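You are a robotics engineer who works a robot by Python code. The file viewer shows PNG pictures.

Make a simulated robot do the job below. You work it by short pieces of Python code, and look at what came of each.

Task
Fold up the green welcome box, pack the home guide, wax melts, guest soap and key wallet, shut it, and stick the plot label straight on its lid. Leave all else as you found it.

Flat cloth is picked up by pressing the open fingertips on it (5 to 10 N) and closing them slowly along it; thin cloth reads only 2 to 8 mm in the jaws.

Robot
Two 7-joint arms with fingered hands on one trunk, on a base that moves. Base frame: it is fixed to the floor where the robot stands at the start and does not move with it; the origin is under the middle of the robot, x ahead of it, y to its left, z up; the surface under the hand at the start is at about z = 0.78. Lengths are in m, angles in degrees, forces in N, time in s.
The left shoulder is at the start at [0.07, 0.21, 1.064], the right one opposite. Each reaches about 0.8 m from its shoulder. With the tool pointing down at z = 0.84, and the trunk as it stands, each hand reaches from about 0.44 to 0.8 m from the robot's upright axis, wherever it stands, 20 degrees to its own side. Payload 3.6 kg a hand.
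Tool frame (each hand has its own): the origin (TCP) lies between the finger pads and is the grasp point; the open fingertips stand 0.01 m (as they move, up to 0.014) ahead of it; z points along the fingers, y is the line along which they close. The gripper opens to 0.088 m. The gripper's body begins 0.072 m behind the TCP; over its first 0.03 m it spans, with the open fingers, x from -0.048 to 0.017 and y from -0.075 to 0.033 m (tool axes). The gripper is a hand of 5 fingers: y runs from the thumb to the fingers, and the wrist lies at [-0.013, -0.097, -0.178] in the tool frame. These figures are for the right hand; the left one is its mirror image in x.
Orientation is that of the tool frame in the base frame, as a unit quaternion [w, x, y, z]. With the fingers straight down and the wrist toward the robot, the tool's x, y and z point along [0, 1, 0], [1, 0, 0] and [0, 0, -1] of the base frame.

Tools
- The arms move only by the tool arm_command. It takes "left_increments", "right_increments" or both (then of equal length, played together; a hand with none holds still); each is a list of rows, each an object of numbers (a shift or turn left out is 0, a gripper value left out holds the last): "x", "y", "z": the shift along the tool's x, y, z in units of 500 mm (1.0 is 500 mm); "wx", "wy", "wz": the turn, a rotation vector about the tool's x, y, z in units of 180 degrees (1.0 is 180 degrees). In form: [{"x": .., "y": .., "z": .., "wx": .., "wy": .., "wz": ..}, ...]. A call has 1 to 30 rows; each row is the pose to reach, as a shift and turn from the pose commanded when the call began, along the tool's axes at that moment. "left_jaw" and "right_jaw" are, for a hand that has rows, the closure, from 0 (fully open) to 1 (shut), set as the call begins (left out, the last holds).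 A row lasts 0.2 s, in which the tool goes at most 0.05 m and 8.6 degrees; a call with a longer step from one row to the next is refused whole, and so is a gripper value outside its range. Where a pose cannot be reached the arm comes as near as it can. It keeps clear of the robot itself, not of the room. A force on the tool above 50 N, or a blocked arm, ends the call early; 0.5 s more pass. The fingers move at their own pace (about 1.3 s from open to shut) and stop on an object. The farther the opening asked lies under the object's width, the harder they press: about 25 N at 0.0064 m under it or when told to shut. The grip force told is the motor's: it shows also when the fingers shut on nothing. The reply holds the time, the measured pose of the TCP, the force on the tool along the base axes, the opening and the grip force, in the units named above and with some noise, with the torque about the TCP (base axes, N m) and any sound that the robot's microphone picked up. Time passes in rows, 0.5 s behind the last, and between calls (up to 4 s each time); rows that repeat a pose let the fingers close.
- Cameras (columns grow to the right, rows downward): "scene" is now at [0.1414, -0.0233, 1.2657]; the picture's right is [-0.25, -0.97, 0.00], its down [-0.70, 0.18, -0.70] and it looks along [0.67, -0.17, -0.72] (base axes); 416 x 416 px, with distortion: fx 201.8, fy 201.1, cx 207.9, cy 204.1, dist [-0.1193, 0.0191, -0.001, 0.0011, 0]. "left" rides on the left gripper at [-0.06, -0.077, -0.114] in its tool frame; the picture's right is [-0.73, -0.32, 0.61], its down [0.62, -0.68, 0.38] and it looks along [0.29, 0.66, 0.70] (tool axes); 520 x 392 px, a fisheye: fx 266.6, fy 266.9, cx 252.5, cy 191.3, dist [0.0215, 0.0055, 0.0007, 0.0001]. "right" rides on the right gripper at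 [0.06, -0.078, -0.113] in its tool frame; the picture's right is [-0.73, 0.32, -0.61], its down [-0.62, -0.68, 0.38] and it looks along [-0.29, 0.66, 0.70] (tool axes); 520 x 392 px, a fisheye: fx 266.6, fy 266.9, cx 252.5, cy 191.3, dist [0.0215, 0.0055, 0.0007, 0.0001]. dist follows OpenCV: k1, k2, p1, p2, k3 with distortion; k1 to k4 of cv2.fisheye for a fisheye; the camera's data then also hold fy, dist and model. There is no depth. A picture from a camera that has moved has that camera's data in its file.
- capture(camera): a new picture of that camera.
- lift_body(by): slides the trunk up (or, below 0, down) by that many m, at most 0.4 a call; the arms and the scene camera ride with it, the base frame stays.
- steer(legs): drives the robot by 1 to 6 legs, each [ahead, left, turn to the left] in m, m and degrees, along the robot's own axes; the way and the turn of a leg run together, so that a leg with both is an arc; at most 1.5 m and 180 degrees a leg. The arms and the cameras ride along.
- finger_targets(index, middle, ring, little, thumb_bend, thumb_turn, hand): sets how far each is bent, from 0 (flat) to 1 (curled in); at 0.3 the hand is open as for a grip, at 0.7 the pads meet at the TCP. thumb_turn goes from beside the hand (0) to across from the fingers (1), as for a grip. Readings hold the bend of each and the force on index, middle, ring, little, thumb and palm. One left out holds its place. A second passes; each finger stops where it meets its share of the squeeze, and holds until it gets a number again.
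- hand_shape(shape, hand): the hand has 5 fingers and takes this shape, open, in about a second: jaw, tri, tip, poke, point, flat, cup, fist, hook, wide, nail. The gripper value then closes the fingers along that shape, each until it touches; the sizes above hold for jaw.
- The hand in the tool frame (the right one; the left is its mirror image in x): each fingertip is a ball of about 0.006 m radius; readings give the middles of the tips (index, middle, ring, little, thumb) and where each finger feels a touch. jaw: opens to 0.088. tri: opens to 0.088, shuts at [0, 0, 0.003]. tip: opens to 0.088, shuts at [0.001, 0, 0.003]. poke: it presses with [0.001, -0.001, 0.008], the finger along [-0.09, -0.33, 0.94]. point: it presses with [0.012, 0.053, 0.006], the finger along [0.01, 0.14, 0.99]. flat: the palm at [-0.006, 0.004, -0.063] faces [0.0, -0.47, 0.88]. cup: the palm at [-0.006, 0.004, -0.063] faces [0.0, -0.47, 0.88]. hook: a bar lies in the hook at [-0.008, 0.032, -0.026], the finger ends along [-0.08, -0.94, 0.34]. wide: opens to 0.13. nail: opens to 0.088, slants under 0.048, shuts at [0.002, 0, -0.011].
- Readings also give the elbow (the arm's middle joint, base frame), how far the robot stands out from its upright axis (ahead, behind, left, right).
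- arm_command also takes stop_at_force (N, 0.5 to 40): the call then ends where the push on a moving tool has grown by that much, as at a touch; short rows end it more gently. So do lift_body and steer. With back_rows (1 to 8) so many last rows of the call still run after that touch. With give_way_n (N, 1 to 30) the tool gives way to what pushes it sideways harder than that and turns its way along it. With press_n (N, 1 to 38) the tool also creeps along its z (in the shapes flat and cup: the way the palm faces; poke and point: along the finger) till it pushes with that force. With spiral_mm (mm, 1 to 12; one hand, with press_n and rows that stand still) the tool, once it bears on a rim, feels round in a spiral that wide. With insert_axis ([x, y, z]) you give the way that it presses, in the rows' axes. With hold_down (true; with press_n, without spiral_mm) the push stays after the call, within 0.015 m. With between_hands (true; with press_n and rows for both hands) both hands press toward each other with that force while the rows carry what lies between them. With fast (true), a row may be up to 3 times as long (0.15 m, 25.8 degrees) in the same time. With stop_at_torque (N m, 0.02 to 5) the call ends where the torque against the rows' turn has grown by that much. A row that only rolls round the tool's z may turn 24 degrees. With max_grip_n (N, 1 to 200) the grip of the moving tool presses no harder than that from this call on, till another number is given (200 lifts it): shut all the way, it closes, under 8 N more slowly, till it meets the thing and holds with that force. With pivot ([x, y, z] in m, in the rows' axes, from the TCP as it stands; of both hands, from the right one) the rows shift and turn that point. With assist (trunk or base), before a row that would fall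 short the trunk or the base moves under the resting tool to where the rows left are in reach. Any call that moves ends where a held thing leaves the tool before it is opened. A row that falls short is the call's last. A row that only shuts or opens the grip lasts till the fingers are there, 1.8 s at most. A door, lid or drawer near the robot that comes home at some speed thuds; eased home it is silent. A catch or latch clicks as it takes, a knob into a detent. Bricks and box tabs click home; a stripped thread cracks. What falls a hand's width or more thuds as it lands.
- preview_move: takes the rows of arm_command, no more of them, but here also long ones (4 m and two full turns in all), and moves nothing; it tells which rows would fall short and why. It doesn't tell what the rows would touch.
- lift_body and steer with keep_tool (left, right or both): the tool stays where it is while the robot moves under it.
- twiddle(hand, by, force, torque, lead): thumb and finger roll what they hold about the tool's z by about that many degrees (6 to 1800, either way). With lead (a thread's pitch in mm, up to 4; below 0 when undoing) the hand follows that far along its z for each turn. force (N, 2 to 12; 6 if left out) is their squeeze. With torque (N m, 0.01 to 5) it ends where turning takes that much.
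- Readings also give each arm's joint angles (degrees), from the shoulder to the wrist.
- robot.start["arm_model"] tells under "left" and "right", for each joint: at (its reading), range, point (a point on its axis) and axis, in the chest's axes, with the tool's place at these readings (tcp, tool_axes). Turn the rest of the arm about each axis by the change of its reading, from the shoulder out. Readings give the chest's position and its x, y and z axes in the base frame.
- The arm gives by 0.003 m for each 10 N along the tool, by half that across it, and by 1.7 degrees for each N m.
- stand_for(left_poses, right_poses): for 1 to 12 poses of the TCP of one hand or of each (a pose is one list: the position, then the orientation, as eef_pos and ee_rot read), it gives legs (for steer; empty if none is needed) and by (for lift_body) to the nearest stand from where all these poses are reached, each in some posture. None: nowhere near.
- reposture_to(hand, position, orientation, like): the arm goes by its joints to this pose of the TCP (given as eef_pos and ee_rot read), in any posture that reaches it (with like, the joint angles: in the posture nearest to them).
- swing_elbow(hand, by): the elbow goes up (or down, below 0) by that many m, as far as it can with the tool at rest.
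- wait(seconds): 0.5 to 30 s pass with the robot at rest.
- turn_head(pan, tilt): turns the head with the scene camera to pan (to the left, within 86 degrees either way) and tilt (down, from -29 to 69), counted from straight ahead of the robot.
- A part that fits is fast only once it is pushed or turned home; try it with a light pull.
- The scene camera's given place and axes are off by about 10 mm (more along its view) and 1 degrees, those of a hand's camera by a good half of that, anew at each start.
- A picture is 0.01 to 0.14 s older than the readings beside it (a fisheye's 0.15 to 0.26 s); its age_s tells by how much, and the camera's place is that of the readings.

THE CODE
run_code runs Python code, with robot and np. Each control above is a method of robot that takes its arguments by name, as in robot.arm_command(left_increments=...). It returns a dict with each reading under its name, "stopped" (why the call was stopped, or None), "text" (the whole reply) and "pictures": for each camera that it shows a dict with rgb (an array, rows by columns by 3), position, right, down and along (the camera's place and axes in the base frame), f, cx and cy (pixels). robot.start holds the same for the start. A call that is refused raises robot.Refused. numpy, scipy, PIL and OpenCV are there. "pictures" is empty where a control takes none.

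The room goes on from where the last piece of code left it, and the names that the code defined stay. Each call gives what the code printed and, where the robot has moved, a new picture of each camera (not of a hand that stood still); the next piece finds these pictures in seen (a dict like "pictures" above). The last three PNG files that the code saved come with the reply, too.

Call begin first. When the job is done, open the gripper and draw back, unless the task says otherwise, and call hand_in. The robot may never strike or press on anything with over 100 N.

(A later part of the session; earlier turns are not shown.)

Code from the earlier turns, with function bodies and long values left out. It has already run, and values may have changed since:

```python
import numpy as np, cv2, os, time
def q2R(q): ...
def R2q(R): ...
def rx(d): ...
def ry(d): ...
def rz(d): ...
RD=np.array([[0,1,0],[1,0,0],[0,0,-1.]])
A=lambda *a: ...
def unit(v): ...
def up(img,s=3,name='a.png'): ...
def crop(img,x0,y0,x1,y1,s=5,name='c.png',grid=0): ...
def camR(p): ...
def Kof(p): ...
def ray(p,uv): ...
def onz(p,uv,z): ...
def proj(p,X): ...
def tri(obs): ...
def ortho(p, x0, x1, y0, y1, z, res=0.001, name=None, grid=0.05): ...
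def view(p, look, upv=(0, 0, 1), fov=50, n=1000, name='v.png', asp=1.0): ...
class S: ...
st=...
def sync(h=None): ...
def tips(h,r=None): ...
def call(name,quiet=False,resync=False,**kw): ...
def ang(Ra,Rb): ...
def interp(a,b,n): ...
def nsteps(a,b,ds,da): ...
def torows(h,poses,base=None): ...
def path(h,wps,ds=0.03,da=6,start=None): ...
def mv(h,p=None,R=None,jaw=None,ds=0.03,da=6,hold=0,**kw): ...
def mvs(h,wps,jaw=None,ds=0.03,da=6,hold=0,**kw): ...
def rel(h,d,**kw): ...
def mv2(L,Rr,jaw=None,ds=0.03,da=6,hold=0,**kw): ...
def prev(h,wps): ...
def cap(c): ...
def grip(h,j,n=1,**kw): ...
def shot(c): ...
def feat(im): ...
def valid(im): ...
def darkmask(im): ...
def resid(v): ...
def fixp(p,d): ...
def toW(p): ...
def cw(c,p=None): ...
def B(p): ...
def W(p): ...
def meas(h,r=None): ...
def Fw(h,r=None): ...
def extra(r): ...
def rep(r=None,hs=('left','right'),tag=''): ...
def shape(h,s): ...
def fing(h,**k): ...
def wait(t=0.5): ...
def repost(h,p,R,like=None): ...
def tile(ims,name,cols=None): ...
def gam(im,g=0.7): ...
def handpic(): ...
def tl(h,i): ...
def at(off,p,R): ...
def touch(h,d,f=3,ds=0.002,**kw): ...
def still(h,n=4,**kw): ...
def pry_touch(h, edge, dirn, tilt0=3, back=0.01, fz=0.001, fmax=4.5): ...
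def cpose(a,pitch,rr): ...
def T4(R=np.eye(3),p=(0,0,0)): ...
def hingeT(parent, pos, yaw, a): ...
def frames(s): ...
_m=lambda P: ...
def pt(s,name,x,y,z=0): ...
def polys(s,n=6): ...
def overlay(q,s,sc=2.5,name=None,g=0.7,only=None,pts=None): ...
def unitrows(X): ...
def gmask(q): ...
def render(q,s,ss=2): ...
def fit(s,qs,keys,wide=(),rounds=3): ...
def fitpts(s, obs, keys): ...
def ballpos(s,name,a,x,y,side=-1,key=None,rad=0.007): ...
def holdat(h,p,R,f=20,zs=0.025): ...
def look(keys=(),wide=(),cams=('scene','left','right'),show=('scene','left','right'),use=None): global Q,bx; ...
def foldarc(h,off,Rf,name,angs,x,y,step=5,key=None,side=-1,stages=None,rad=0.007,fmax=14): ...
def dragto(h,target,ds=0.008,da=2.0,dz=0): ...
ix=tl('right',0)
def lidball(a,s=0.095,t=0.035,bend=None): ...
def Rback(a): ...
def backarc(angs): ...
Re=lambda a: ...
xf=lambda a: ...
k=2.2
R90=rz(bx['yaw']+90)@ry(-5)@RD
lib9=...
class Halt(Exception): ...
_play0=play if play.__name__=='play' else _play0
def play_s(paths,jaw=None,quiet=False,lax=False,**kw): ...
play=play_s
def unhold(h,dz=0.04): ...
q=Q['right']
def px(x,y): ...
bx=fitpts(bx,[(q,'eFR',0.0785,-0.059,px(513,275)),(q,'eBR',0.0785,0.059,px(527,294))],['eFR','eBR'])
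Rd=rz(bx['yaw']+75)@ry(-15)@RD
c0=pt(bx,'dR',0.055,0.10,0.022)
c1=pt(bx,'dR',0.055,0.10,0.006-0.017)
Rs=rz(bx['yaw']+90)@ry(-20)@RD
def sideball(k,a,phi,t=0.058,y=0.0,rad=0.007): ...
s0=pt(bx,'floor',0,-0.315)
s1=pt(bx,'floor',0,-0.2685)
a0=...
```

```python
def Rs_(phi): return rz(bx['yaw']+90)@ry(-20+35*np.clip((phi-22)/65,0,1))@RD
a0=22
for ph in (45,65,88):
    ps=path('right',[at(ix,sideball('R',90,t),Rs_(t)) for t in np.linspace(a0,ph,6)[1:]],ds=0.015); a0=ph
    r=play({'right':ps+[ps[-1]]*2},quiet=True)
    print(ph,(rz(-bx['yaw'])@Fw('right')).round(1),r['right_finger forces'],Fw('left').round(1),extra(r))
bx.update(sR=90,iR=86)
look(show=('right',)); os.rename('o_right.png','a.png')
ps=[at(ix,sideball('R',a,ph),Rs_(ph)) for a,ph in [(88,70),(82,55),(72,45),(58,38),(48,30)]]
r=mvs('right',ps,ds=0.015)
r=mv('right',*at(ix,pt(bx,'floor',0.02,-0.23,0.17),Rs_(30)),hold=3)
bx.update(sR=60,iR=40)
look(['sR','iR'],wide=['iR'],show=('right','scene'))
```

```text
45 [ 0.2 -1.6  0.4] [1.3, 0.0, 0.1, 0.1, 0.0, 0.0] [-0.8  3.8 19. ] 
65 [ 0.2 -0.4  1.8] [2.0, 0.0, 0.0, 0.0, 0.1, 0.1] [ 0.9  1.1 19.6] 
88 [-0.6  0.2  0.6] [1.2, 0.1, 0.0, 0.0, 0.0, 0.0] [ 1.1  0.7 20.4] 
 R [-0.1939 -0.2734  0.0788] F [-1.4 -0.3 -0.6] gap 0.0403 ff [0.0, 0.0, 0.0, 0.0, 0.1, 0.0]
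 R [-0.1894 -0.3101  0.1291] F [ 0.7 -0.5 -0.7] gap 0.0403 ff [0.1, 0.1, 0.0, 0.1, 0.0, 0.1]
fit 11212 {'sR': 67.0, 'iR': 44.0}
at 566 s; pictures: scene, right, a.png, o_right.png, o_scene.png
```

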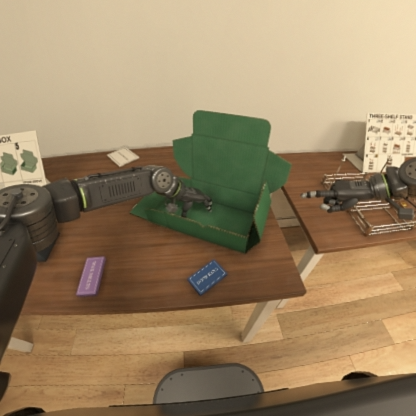

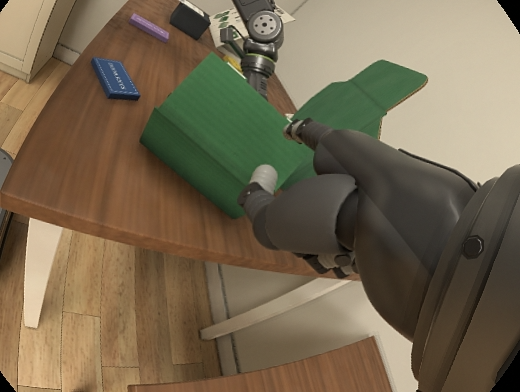

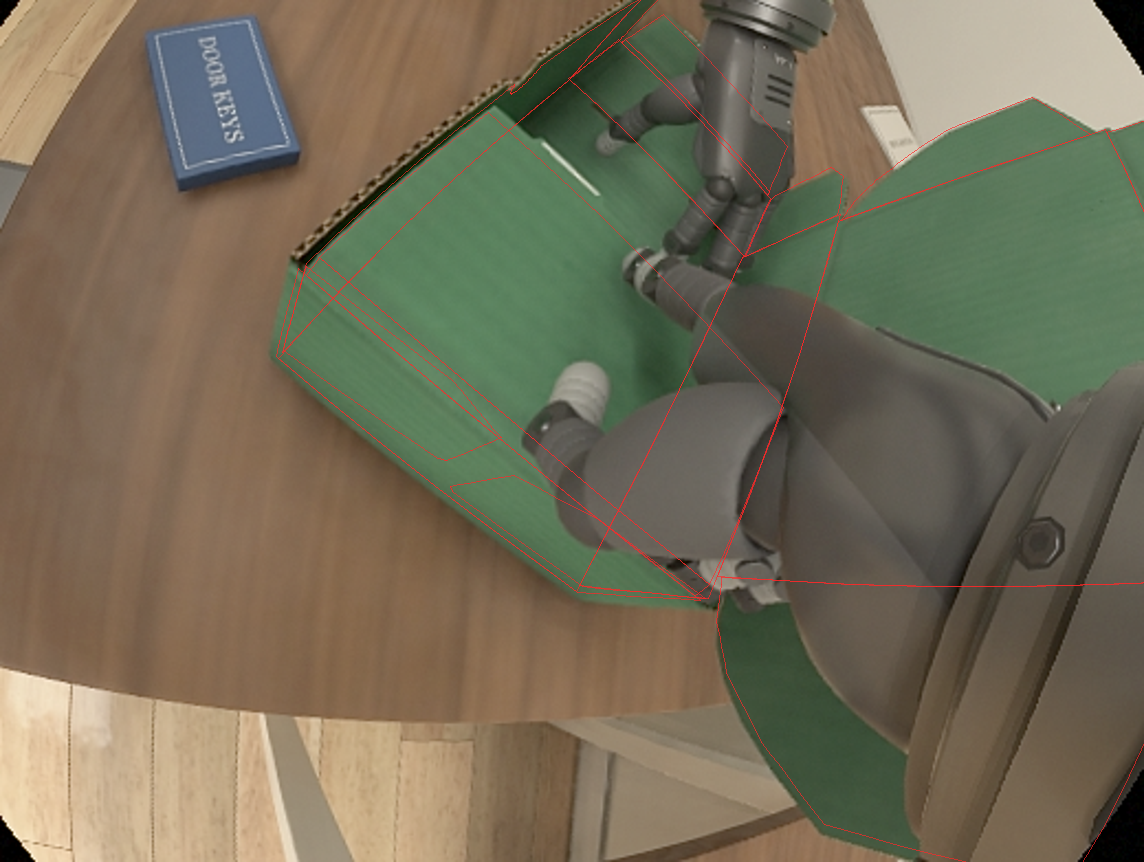

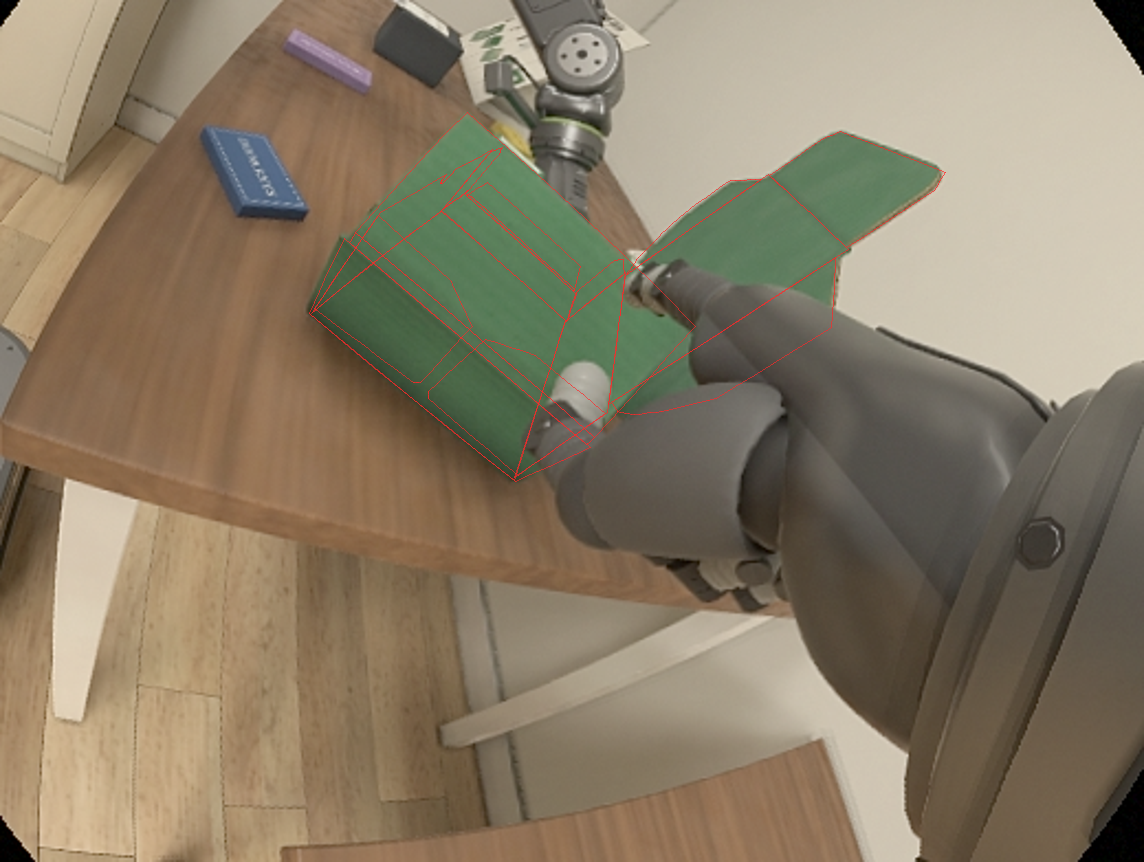

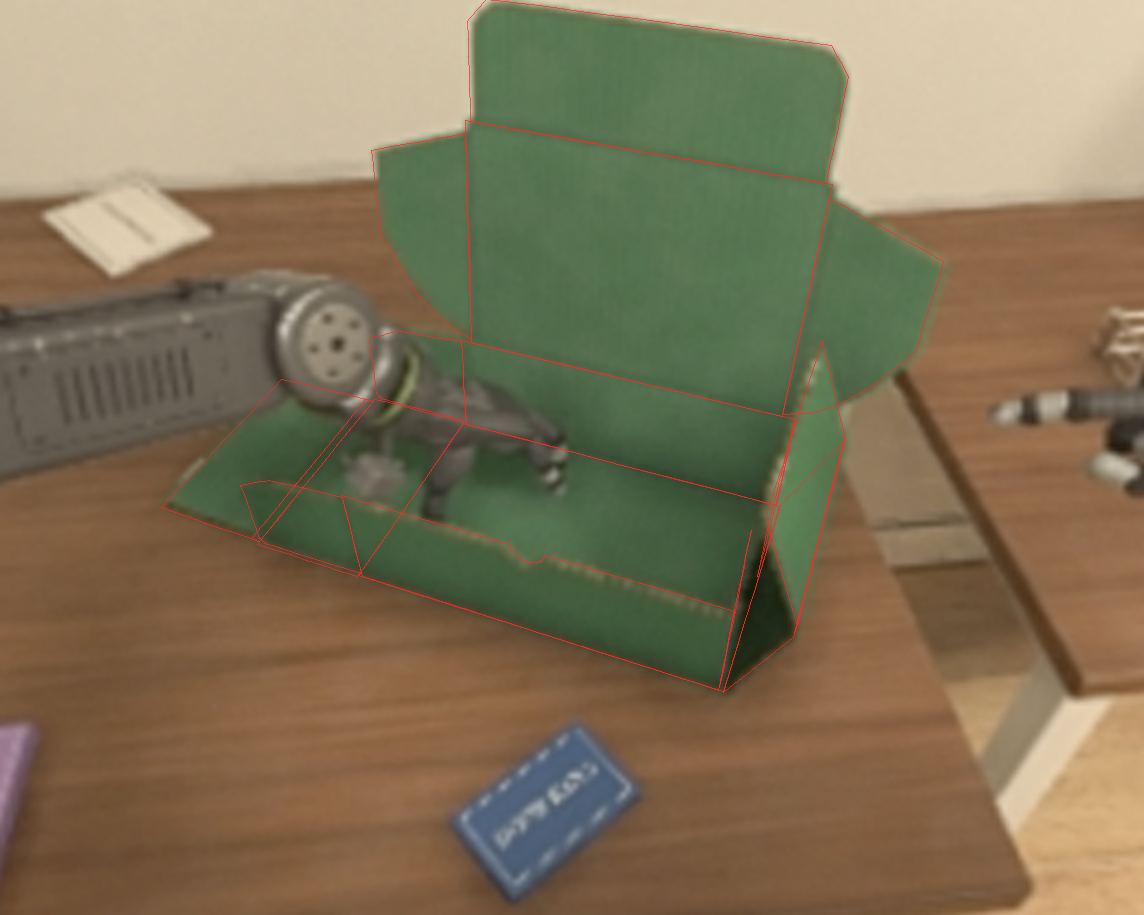

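```python
lib10=r'''
def gof(j): return 0.050-0.0435*j
def jof(g): return float(np.clip((0.050-g)/0.0435,0,1))
def rollA(k,a,phi,j=0.1,pitch=-30,t=0.060,u=-0.006):
    sg=1 if k=='R' else -1
    R=rz(bx['yaw']+sg*90)@ry(pitch)@RD
    c=pt({**bx,'s'+k:a,'i'+k:phi},'i'+k,t,sg*u,-0.008)
    return (c-R@A(0,gof(j),0.003),R)
def rollB(k,phi,u=-0.006,vth=0.1340,zth=0.042):
    sg=1 if k=='R' else -1
    t=np.interp(phi,[90,120,150,180],[0.060,0.057,0.049,0.039])
    f=pt({**bx,'u':0,'v':0,'yaw':0,'s'+k:90,'i'+k:phi},'i'+k,t,sg*u,-0.0075)
    th=A(f[0],-sg*vth,zth); d=f-th; g=np.linalg.norm(d)/2; pitch=-np.degrees(np.arctan2(d[2],abs(d[1])))
    R=rz(bx['yaw']+sg*90)@ry(pitch)@RD
    c=A(bx['u'],bx['v'],0)+rz(bx['yaw'])@((f+th)/2)
    return (c-R@A(0,0,0.0025),R),jof(g),pitch
def loc(p): return (np.array(p)-A(bx['u'],bx['v'],0))@rz(bx['yaw'])
'''
open('lib10.py','w').write(lib10); exec(lib10)
for ph in (90,120,150,180): print(ph,rollB('R',ph)[1:])
r=mv('right',*at(ix,pt(bx,'floor',0.01,-0.22,0.18),rz(bx['yaw']+90)@ry(-25)@RD),quiet=True)
shape('right','jaw'); grip('right',0.1,5,max_grip_n=12)
print(st.r['right_fingertips'])
r=mvs('right',[rollA('R',55,35)],ds=0.02)
r=mvs('right',[rollA('R',a,ph) for a,ph in [(67,42),(76,47),(84,54),(89,62),(90,72),(90,82),(90,90)]],ds=0.008,hold=2)
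print(loc(tips('right')))
for ph in (100,110,120,130):
    P,j,pitch=rollB('R',ph)
    r=mv('right',*P,jaw=j,ds=0.008,hold=2,quiet=True)
    print(ph,round(j,2),(rz(-bx['yaw'])@Fw('right')).round(1),r['right_finger forces'],loc(tips('right'))[[1,4]].ravel(),extra(r))
bx.update(sR=90,iR=130)
look(show=('scene','left','right'))
```

```text
90 (0.12611212411179643, np.float64(-34.242727551941016))
120 (0.33996224763373156, np.float64(-15.859467989634396))
150 (0.6174201219251992, np.float64(-1.2343851835736501))
180 (0.8848077141788199, np.float64(2.4895529219991404))
 R [-0.1905 -0.2908  0.128 ] F [-0.3  0.1 -0.3] gap 0.0796 ff [0.0, 0.1, 0.1, 0.0, 0.0, 0.0]
[[0.005, 0.0416, 0.0041], [-0.0103, 0.0459, 0.0033], [-0.0231, 0.0459, 0.0007], [-0.0358, 0.0459, -0.0147], [-0.0002, -0.046, 0.0023]]
 R [-0.1849 -0.2209  0.1115] F [ 1.2  0.7 -0.1] gap 0.0796 ff [0.0, 0.0, 0.0, 0.1, 0.0, 0.1]
 R [-0.1298 -0.1138  0.0732] F [ 0.3 -0.2  1.8] gap 0.0792 ff [0.8, 0.5, 0.1, 0.0, 0.0, 0.0]
[[-0.0124 -0.0598  0.0924]
 [ 0.0015 -0.0584  0.0937]
 [ 0.0154 -0.06    0.0955]
 [ 0.0281 -0.0677  0.1088]
 [-0.0074 -0.1388  0.0482]]
100 0.19 [-0.6 -3.7  2.1] [1.0, 0.2, 0.2, 0.1, 3.0, 0.0] [ 0.0022 -0.0605  0.0805 -0.0066 -0.1339  0.042 ] 
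110 0.26 [ 0.5 -2.9  1.1] [1.4, 0.3, 0.1, 0.0, 4.2, 0.1] [ 0.0015 -0.0629  0.0723 -0.0071 -0.1344  0.043 ] 
120 0.34 [ 0.6 -0.7  1.4] [1.0, 0.3, 0.5, 0.0, 2.8, 0.0] [ 0.0003 -0.0661  0.0608 -0.0082 -0.1329  0.0436] 
130 0.43 [ 1.7 -1.6  1.8] [1.4, 0.7, 0.1, 0.0, 3.5, 0.0] [ 0.0012 -0.0701  0.0534 -0.0082 -0.1333  0.0423]
at 581 s; pictures: scene, right, o_scene.png, o_left.png, o_right.png
```

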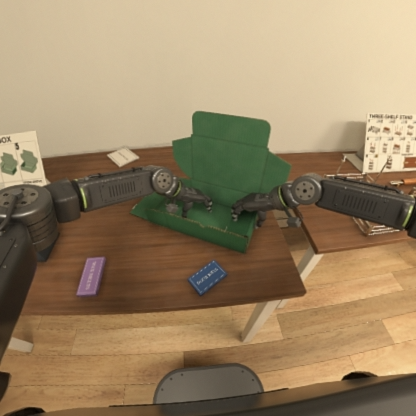

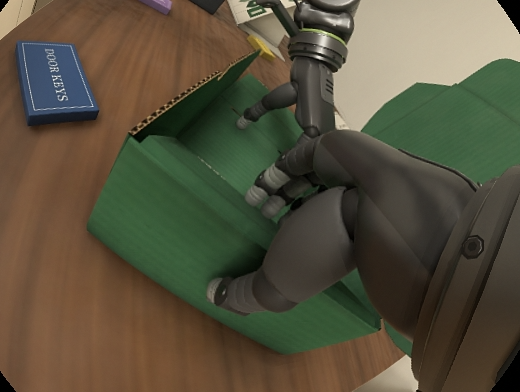

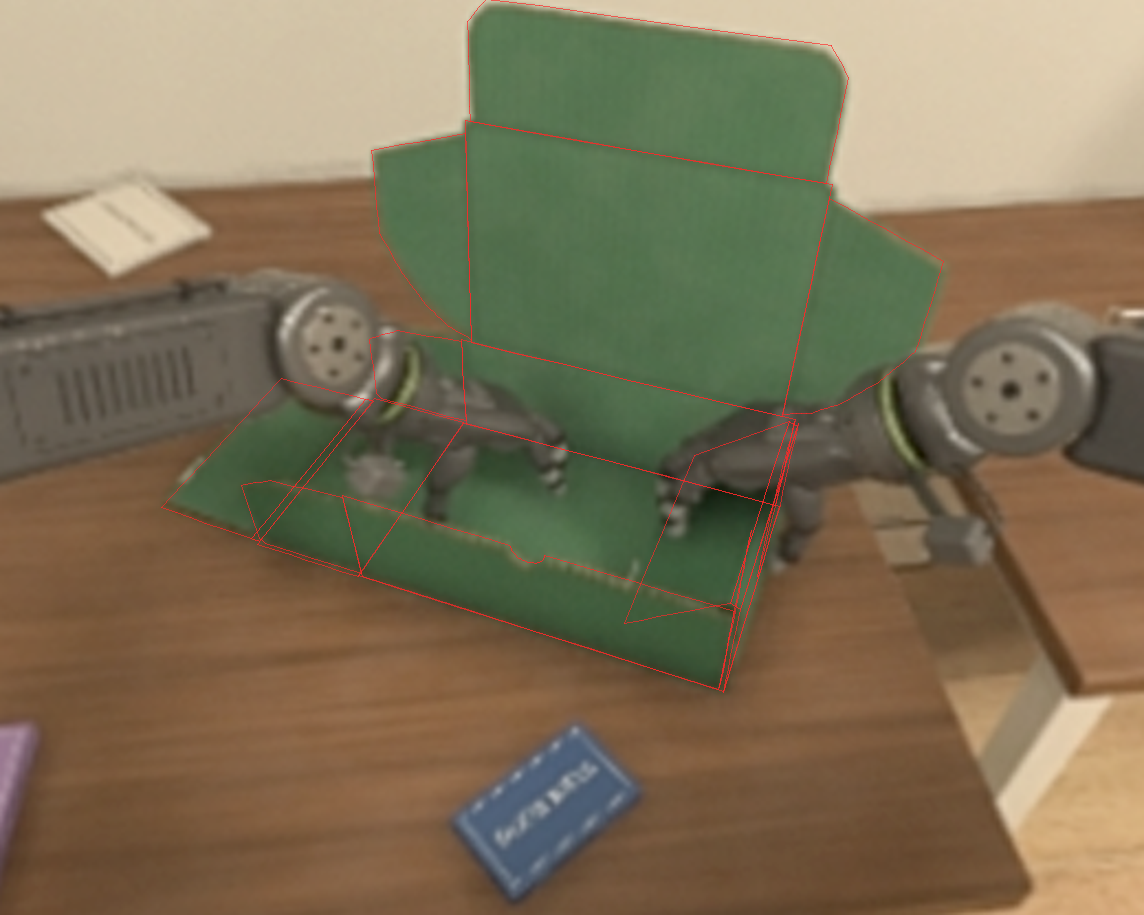

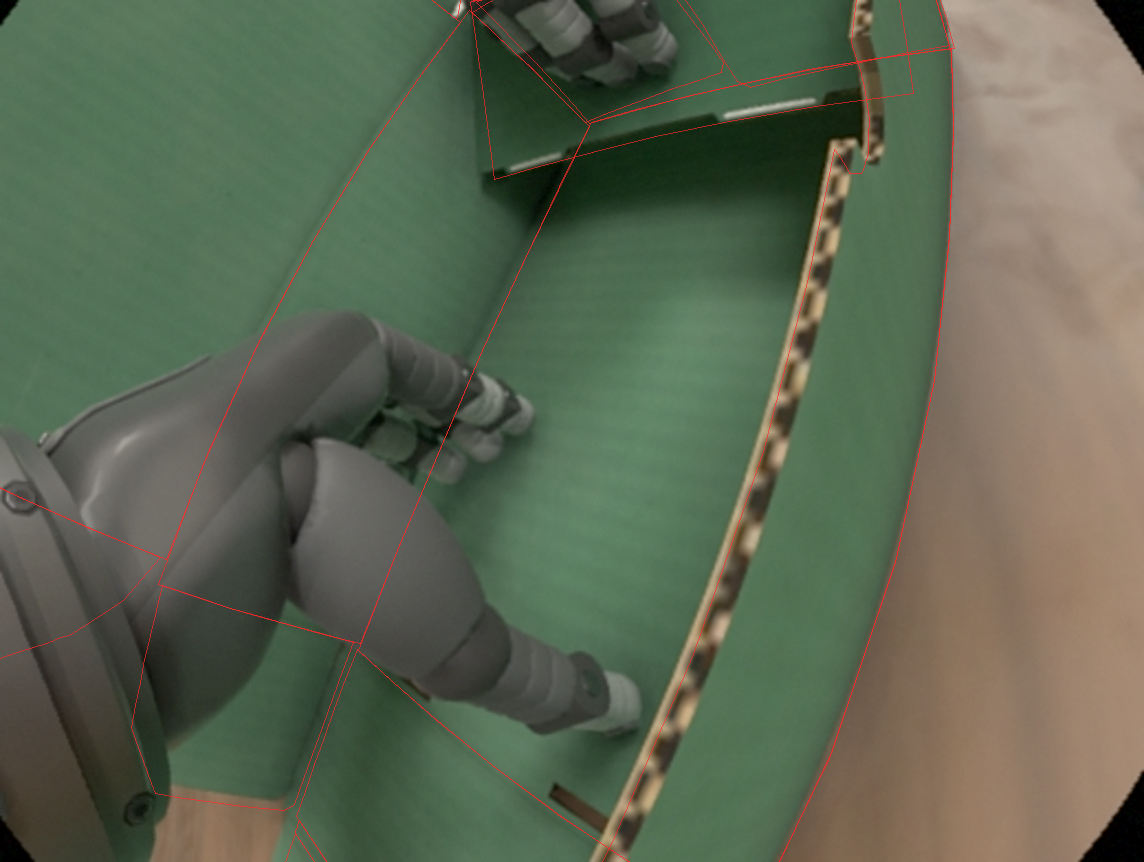

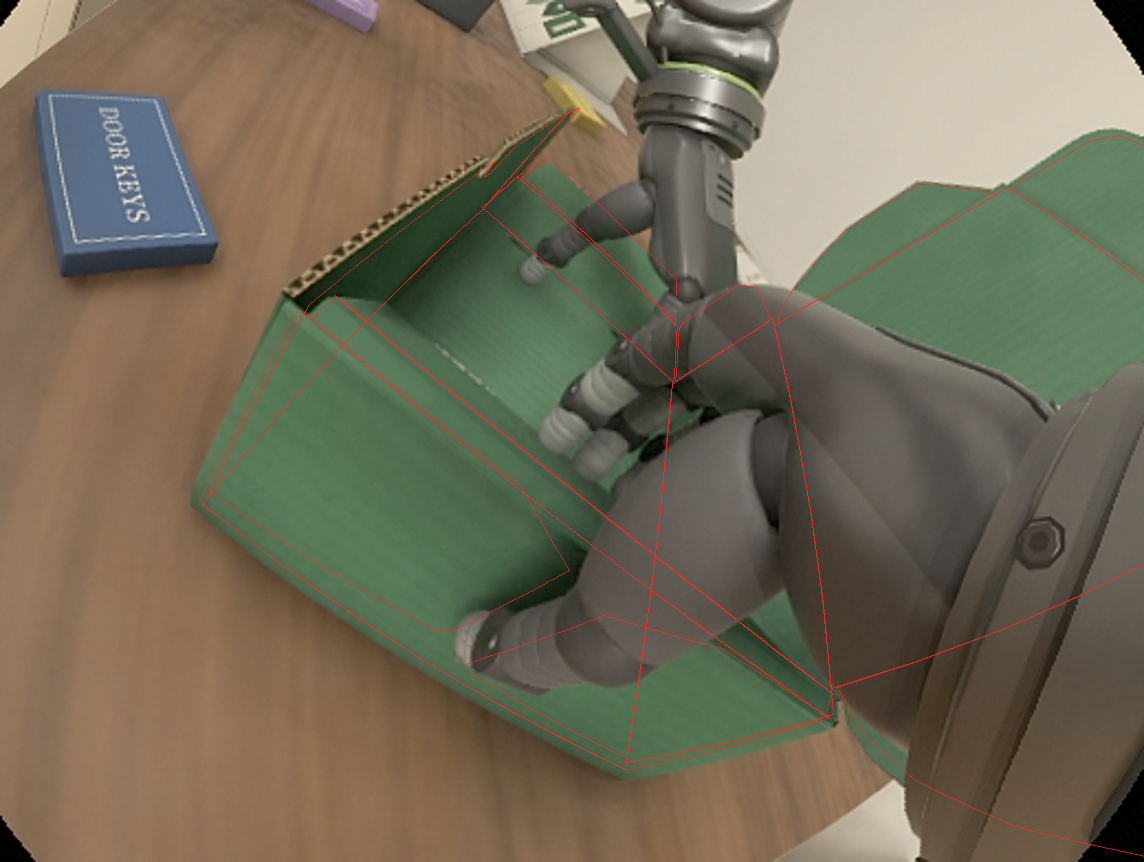

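```python
for ph in (140,149,157,164,171,178):
    P,j,pitch=rollB('R',ph)
    r=mv('right',*P,jaw=j,ds=0.008,hold=2,quiet=True)
    print(ph,round(j,2),(rz(-bx['yaw'])@Fw('right')).round(1),r['right_finger forces'],r['right_finger_gap'],loc(tips('right'))[[1,4]].ravel(),extra(r))
bx.update(sR=90,iR=176)
look(show=('left',))
```

```text
140 0.52 [ 0.5 -4.3  0.4] [2.1, 0.5, 0.0, 0.0, 6.9, 0.0] 0.0401 [ 0.0019 -0.0829  0.0485 -0.0078 -0.1334  0.0423] 
149 0.61 [-0.  -1.5  1.8] [1.6, 0.1, 0.0, 0.0, 2.8, 0.0] 0.035 [ 0.0023 -0.0869  0.0437 -0.0076 -0.1339  0.0428] 
157 0.68 [-0.8 -1.7  2.4] [2.0, 0.1, 0.0, 0.0, 4.1, 0.1] 0.0259 [ 0.0036 -0.0954  0.0406 -0.0058 -0.1338  0.0408] 
164 0.75 [ 0.2 -1.1  2.4] [1.8, 0.0, 0.0, 0.0, 3.4, 0.0] 0.0223 [ 0.0031 -0.0991  0.0417 -0.0058 -0.1321  0.0428] 
171 0.81 [-0.7 -1.5  0.3] [5.5, 1.9, 0.5, 0.1, 9.8, 0.0] 0.0197 [ 0.0023 -0.1019  0.0405 -0.0081 -0.133   0.0445] 
178 0.87 [-0.2  3.1  1.2] [7.0, 2.8, 0.9, 0.0, 8.6, 0.1] 0.0193 [ 0.0014 -0.1035  0.0392 -0.0082 -0.1343  0.0422]
at 588 s; pictures: scene, right, o_left.png
```

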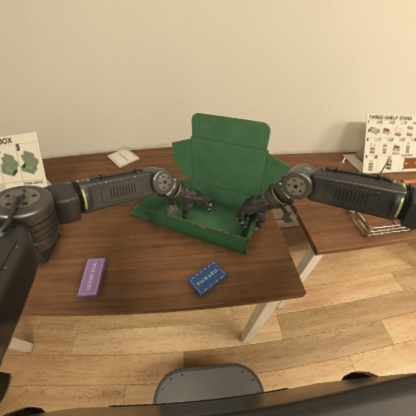

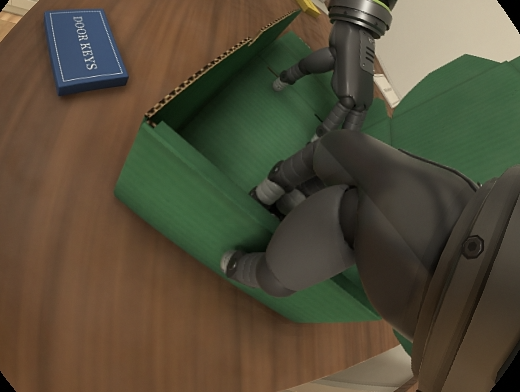

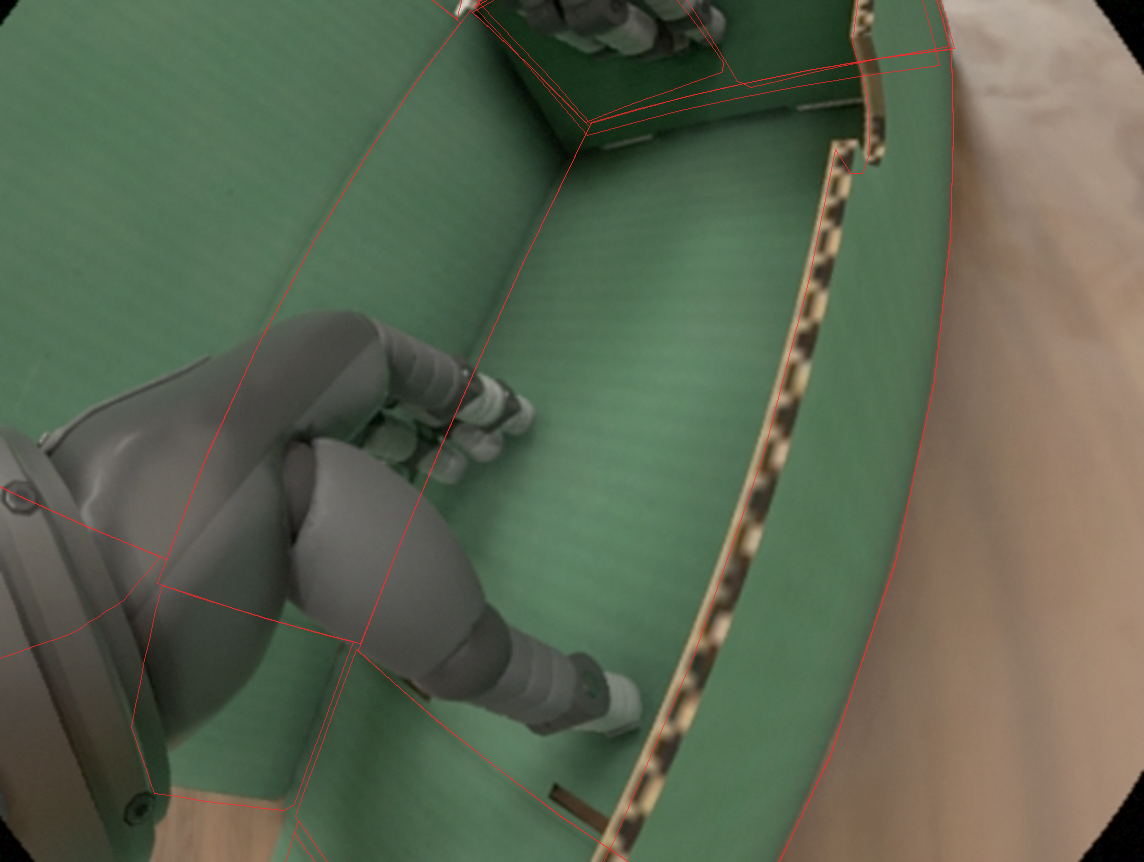

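```python
for f in (16,20,26):
    r=grip('right',1.0,5,max_grip_n=f,quiet=True)
    print(f,(rz(-bx['yaw'])@Fw('right')).round(1),r['right_finger forces'],r['right_finger_gap'],r['right_grip_force'],loc(tips('right'))[[1,4]].ravel(),extra(r))
    if r['right_finger_gap']<0.012: break
look(show=('left',))
```

```text
16 [0.4 2.7 1.2] [9.0, 4.3, 1.6, 0.2, 12.4, 0.0] 0.0172 16.5 [ 0.0015 -0.1036  0.0395 -0.0076 -0.1341  0.0421] 
20 [3.1 3.1 0.5] [10.9, 5.6, 1.2, 0.4, 16.4, 0.0] 0.0164 20.4 [ 0.0009 -0.1052  0.0401 -0.0084 -0.1329  0.0429] 
26 [-2.   0.2  0.1] [14.2, 6.9, 1.5, 0.4, 20.5, 0.0] 0.0142 24.7 [ 0.0012 -0.1078  0.0405 -0.0072 -0.133   0.0425]
at 592 s; pictures: scene, right, o_left.png
```

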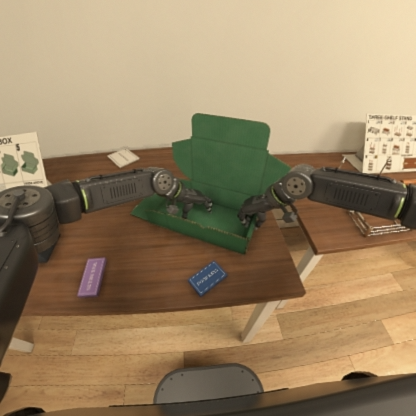

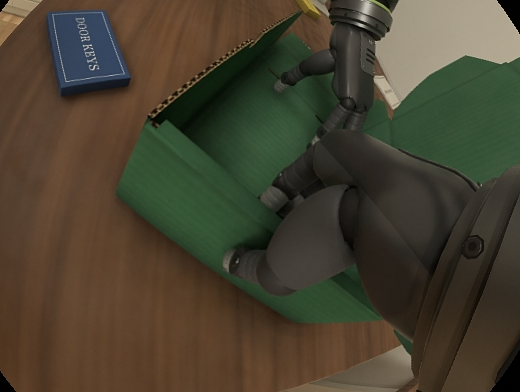

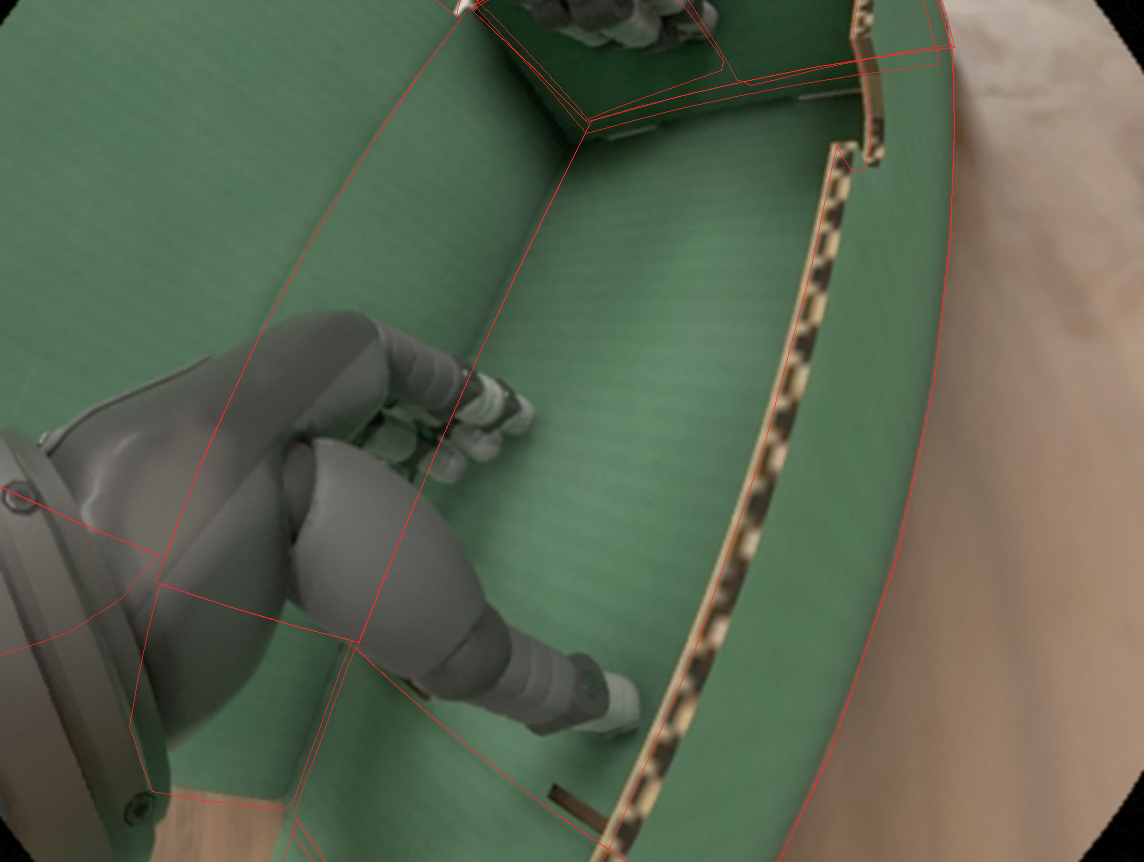

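```python
r=grip('right',0.74,3,max_grip_n=8,quiet=True)
print(r['right_finger forces'],r['right_finger_gap'])
def pinchpose(k,v,z,pitch,u=-0.006):
    sg=1 if k=='R' else -1
    return (A(bx['u'],bx['v'],0)+rz(bx['yaw'])@A(u,-sg*v,z),rz(bx['yaw']+sg*90)@ry(pitch)@RD)
for z in (0.038,0.033,0.028):
    r=mv('right',*pinchpose('R',0.1165,z,4),ds=0.003,hold=1,quiet=True)
    print(z,(rz(-bx['yaw'])@Fw('right')).round(1),r['right_finger forces'],r['right_finger_gap'],loc(tips('right'))[[1,4]].ravel(),extra(r))
for f,v in ((14,0.119),(20,0.1205),(26,0.122)):
    r=mv('right',*pinchpose('R',v,0.028,4),jaw=1.0,hold=5,max_grip_n=f,quiet=True)
    print(f,(rz(-bx['yaw'])@Fw('right')).round(1),r['right_finger forces'],r['right_finger_gap'],r['right_grip_force'],loc(tips('right'))[[1,4]].ravel(),extra(r))
    if 'click' in r['text']: break
look(show=('left',))
```

```text
[0.1, 0.0, 0.1, 0.0, 0.1, 0.1] 0.0242
0.038 [ 1.3 -1.2 -0.3] [0.1, 0.0, 0.1, 0.1, 1.0, 0.0] 0.0242 [ 0.0009 -0.0987  0.0345 -0.0077 -0.1348  0.0374] 
0.033 [-0.5 -1.8  0.5] [0.1, 0.1, 0.0, 0.0, 1.8, 0.0] 0.0239 [ 0.0016 -0.0981  0.0299 -0.0071 -0.1342  0.0328] 
0.028 [-0.3 -1.2  0.8] [0.0, 0.0, 0.0, 0.0, 2.1, 0.0] 0.0238 [ 0.0009 -0.0987  0.0239 -0.0078 -0.134   0.0257] 
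14 [0.6 1.3 1. ] [5.7, 4.3, 2.0, 0.0, 11.9, 0.0] 0.0159 13.5 [ 0.0014 -0.1059  0.0246 -0.0079 -0.1334  0.0272] 
20 [ 0.9 -3.7 -0.2] [6.9, 4.2, 1.0, 0.2, 16.1, 0.1] 0.0126 20.1 [ 0.0011 -0.1111  0.0242 -0.0079 -0.1339  0.028 ] 
26 [-0.2 -3.1  0.9] [10.6, 5.2, 1.2, 0.3, 20.2, 0.1] 0.0075 25.5 [ 0.0013 -0.1153  0.0253 -0.009  -0.1326  0.0272]
at 601 s; pictures: scene, right, o_left.png
```

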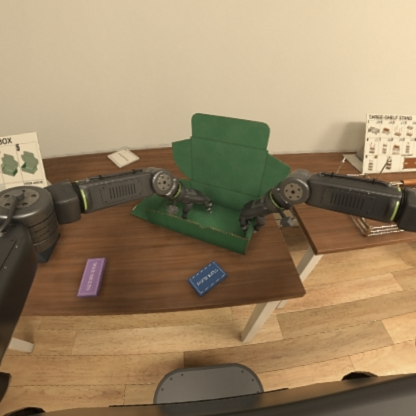

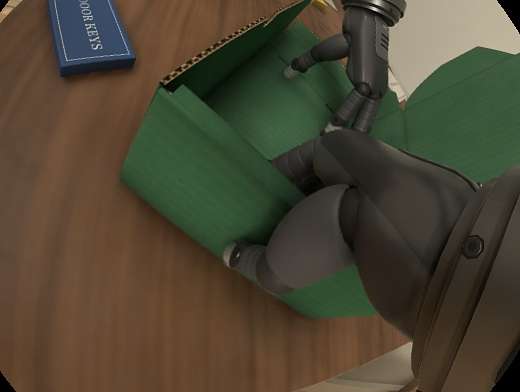

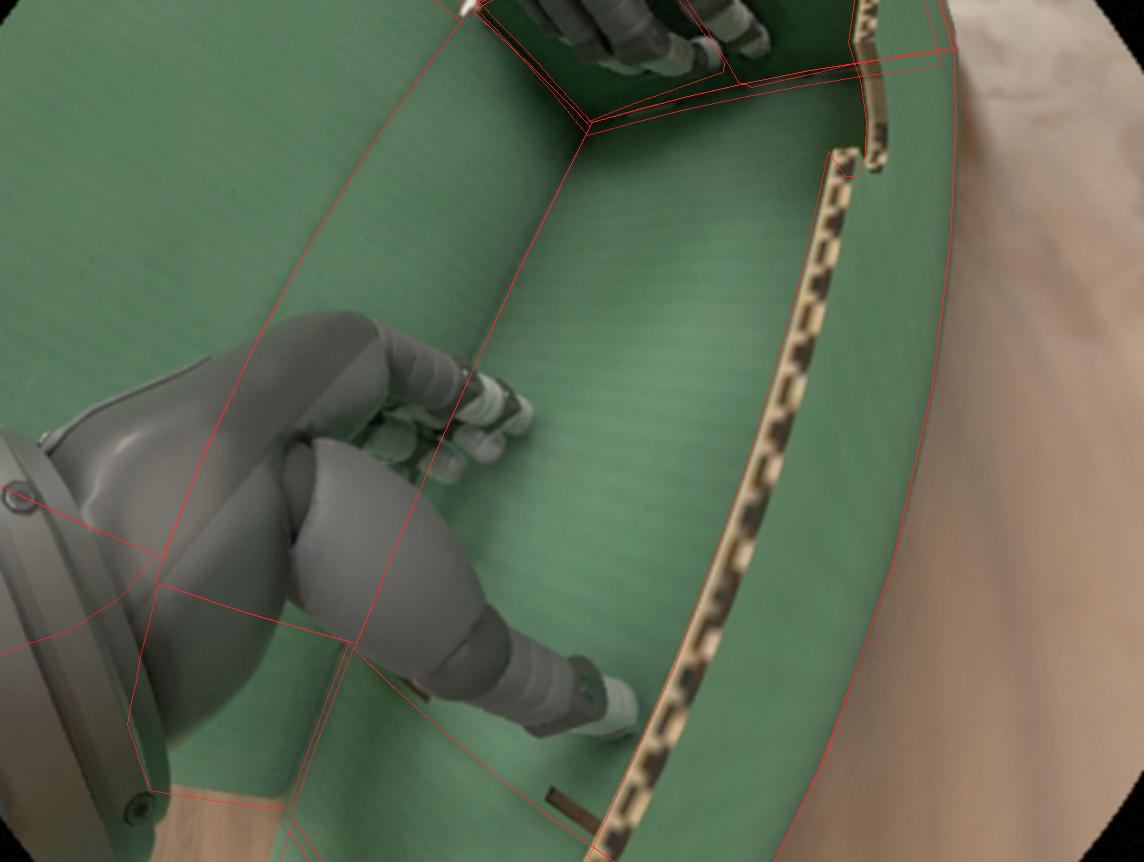

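```python
print([k for k in r.keys()]); print(r['text'][-500:])
r=mv('right',*pinchpose('R',0.1245,0.028,4),jaw=1.0,hold=5,max_grip_n=200,quiet=True)
print((rz(-bx['yaw'])@Fw('right')).round(1),r['right_finger forces'],r['right_finger_gap'],r['right_grip_force'],loc(tips('right'))[[1,4]].ravel(),extra(r))
q=cw('left'); crop(gam(q['rgb'],0.45),220,0,420,90,6,'a.png')
r=grip('right',0.68,4,quiet=True); print(r['right_finger forces'],r['right_finger_gap'],extra(r))
wait(1)
q=cw('left'); crop(gam(q['rgb'],0.45),220,0,420,90,6,'b.png')
```

```text
['stopped', 'text', 'clock', 'left_eef_pos', 'left_ee_rot', 'left_ft_force', 'left_mean force', 'left_still pressing with', 'left_wrist_torque', 'left_finger_gap', 'left_grip_force', 'left_shape', 'left_bend', 'left_finger forces', 'left_fingertips', 'left_touch', 'left_joint angles', 'left_elbow', 'right_eef_pos', 'right_ee_rot', 'right_ft_force', 'right_mean force', 'right_wrist_torque', 'right_finger_gap', 'right_grip_force', 'right_shape', 'right_bend', 'right_finger forces', 'right_fingertips', 'right_touch', 'right_joint angles', 'right_elbow', "right joints allow a turn about the tool's z of", 'trunk travel left (down, up)', 'robot x, y, heading', 'stands out', 'chest position', 'chest axes', 'head pan, tilt', 'pictures']
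9, -0.0013], -, [0.0001, -0.0058, 0.0015]]
right_joint angles: [84.3, 55.1, -99.7, 102.9, 93.9, -45.0, -19.0]
right_elbow: [0.3117, -0.8195, 1.0627]
right joints allow a turn about the tool's z of: [160.0, -80.0]
trunk travel left (down, up): [-0.623, 0.317]
robot x, y, heading: [-0.0025, -0.403, 5.3]
stands out: [0.654, 0.267, 0.354, 0.516]
chest position: [0.0, -0.4036, 1.0868]
chest axes: [[0.9955, 0.0951, -0.0003], [-0.0951, 0.9955, 0.001], [0.0004, -0.001, 1.0]]
head pan, tilt: [-5.1, 45.1]
[-2.4  1.5 -0.3] [11.8, 6.3, 2.3, 1.5, 20.3, 0.0] 0.0076 24.9 [ 0.0014 -0.1151  0.0257 -0.0087 -0.1323  0.0259] 
[0.0, 0.0, 0.0, 0.0, 0.0, 0.0] 0.0273 heard: click, click
at 607 s; pictures: scene, right, a.png, b.png
```

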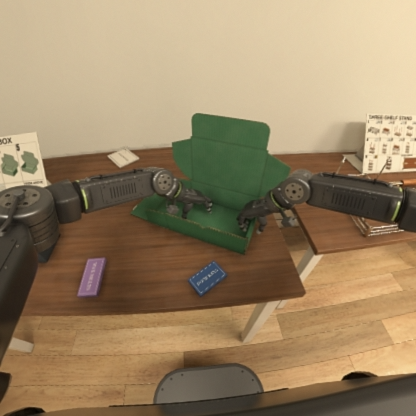

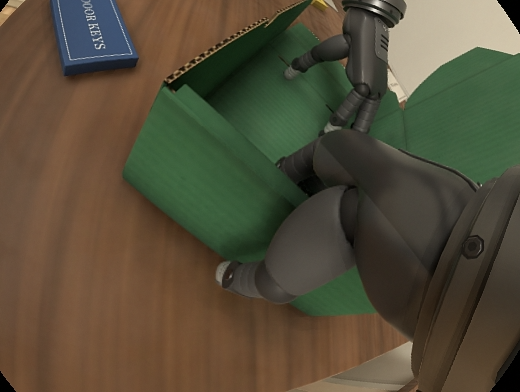

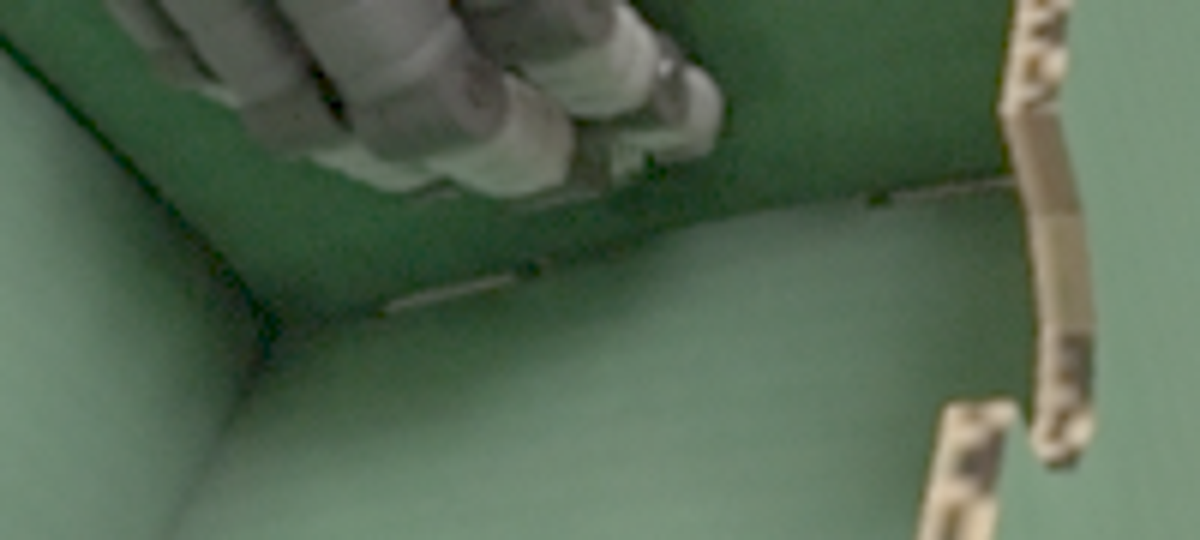

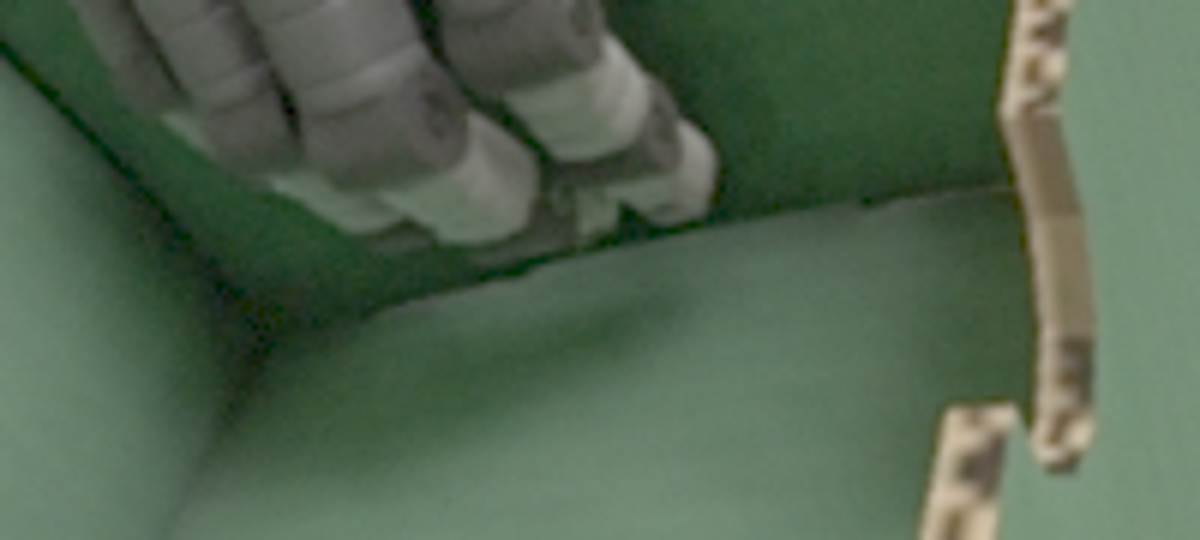

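```python
bx.update(sR=90,iR=180,eFR=90,eBR=90)
r=mv('right',*pinchpose('R',0.1235,0.052,0),ds=0.01,quiet=True)
unhold('left',0.10)
look(['u','v','yaw','front','back'],show=('right',))
g=pt(bx,'front',0.055,-0.065,-0.001)
Rl=rz(bx['yaw'])@RD
r=mv('left',g+A(0,0,0.055),Rl,jaw=0.5,hold=2,quiet=True)
r=mv('left',g,ds=0.015,hold=1,quiet=True)
r=mv('right',*pinchpose('R',0.1225,0.052,0),quiet=True)
r=play({h:[st.cmd[h]]*8 for h in ('left','right')},jaw={'left':1.0,'right':1.0},max_grip_n=10)
```

```text
!! off left [-0.0013 -0.0012 -0.0096] 0.5
 L [-0.0489  0.0229  0.1013] F [0.5 0.8 0.4] gap 0.0795 ff [0.0, 0.0, 0.1, 0.0, 0.1, 0.0]
fit 35693 {'u': -0.0757, 'v': -0.031, 'yaw': -28.2, 'front': 87.5, 'back': 87.8}
 L [-0.1205  0.0664  0.0568] F [ 0.4 -1.8 -0.7] gap 0.0011 ff [3.1, 3.3, 1.2, 1.6, 8.6, 0.0]
 R [-0.1392 -0.1346  0.0517] F [-0.6  1.6 -0.7] gap 0.0026 ff [4.4, 1.3, 2.8, 3.1, 10.5, 0.1]
at 619 s; pictures: scene, right, left, o_right.png
```

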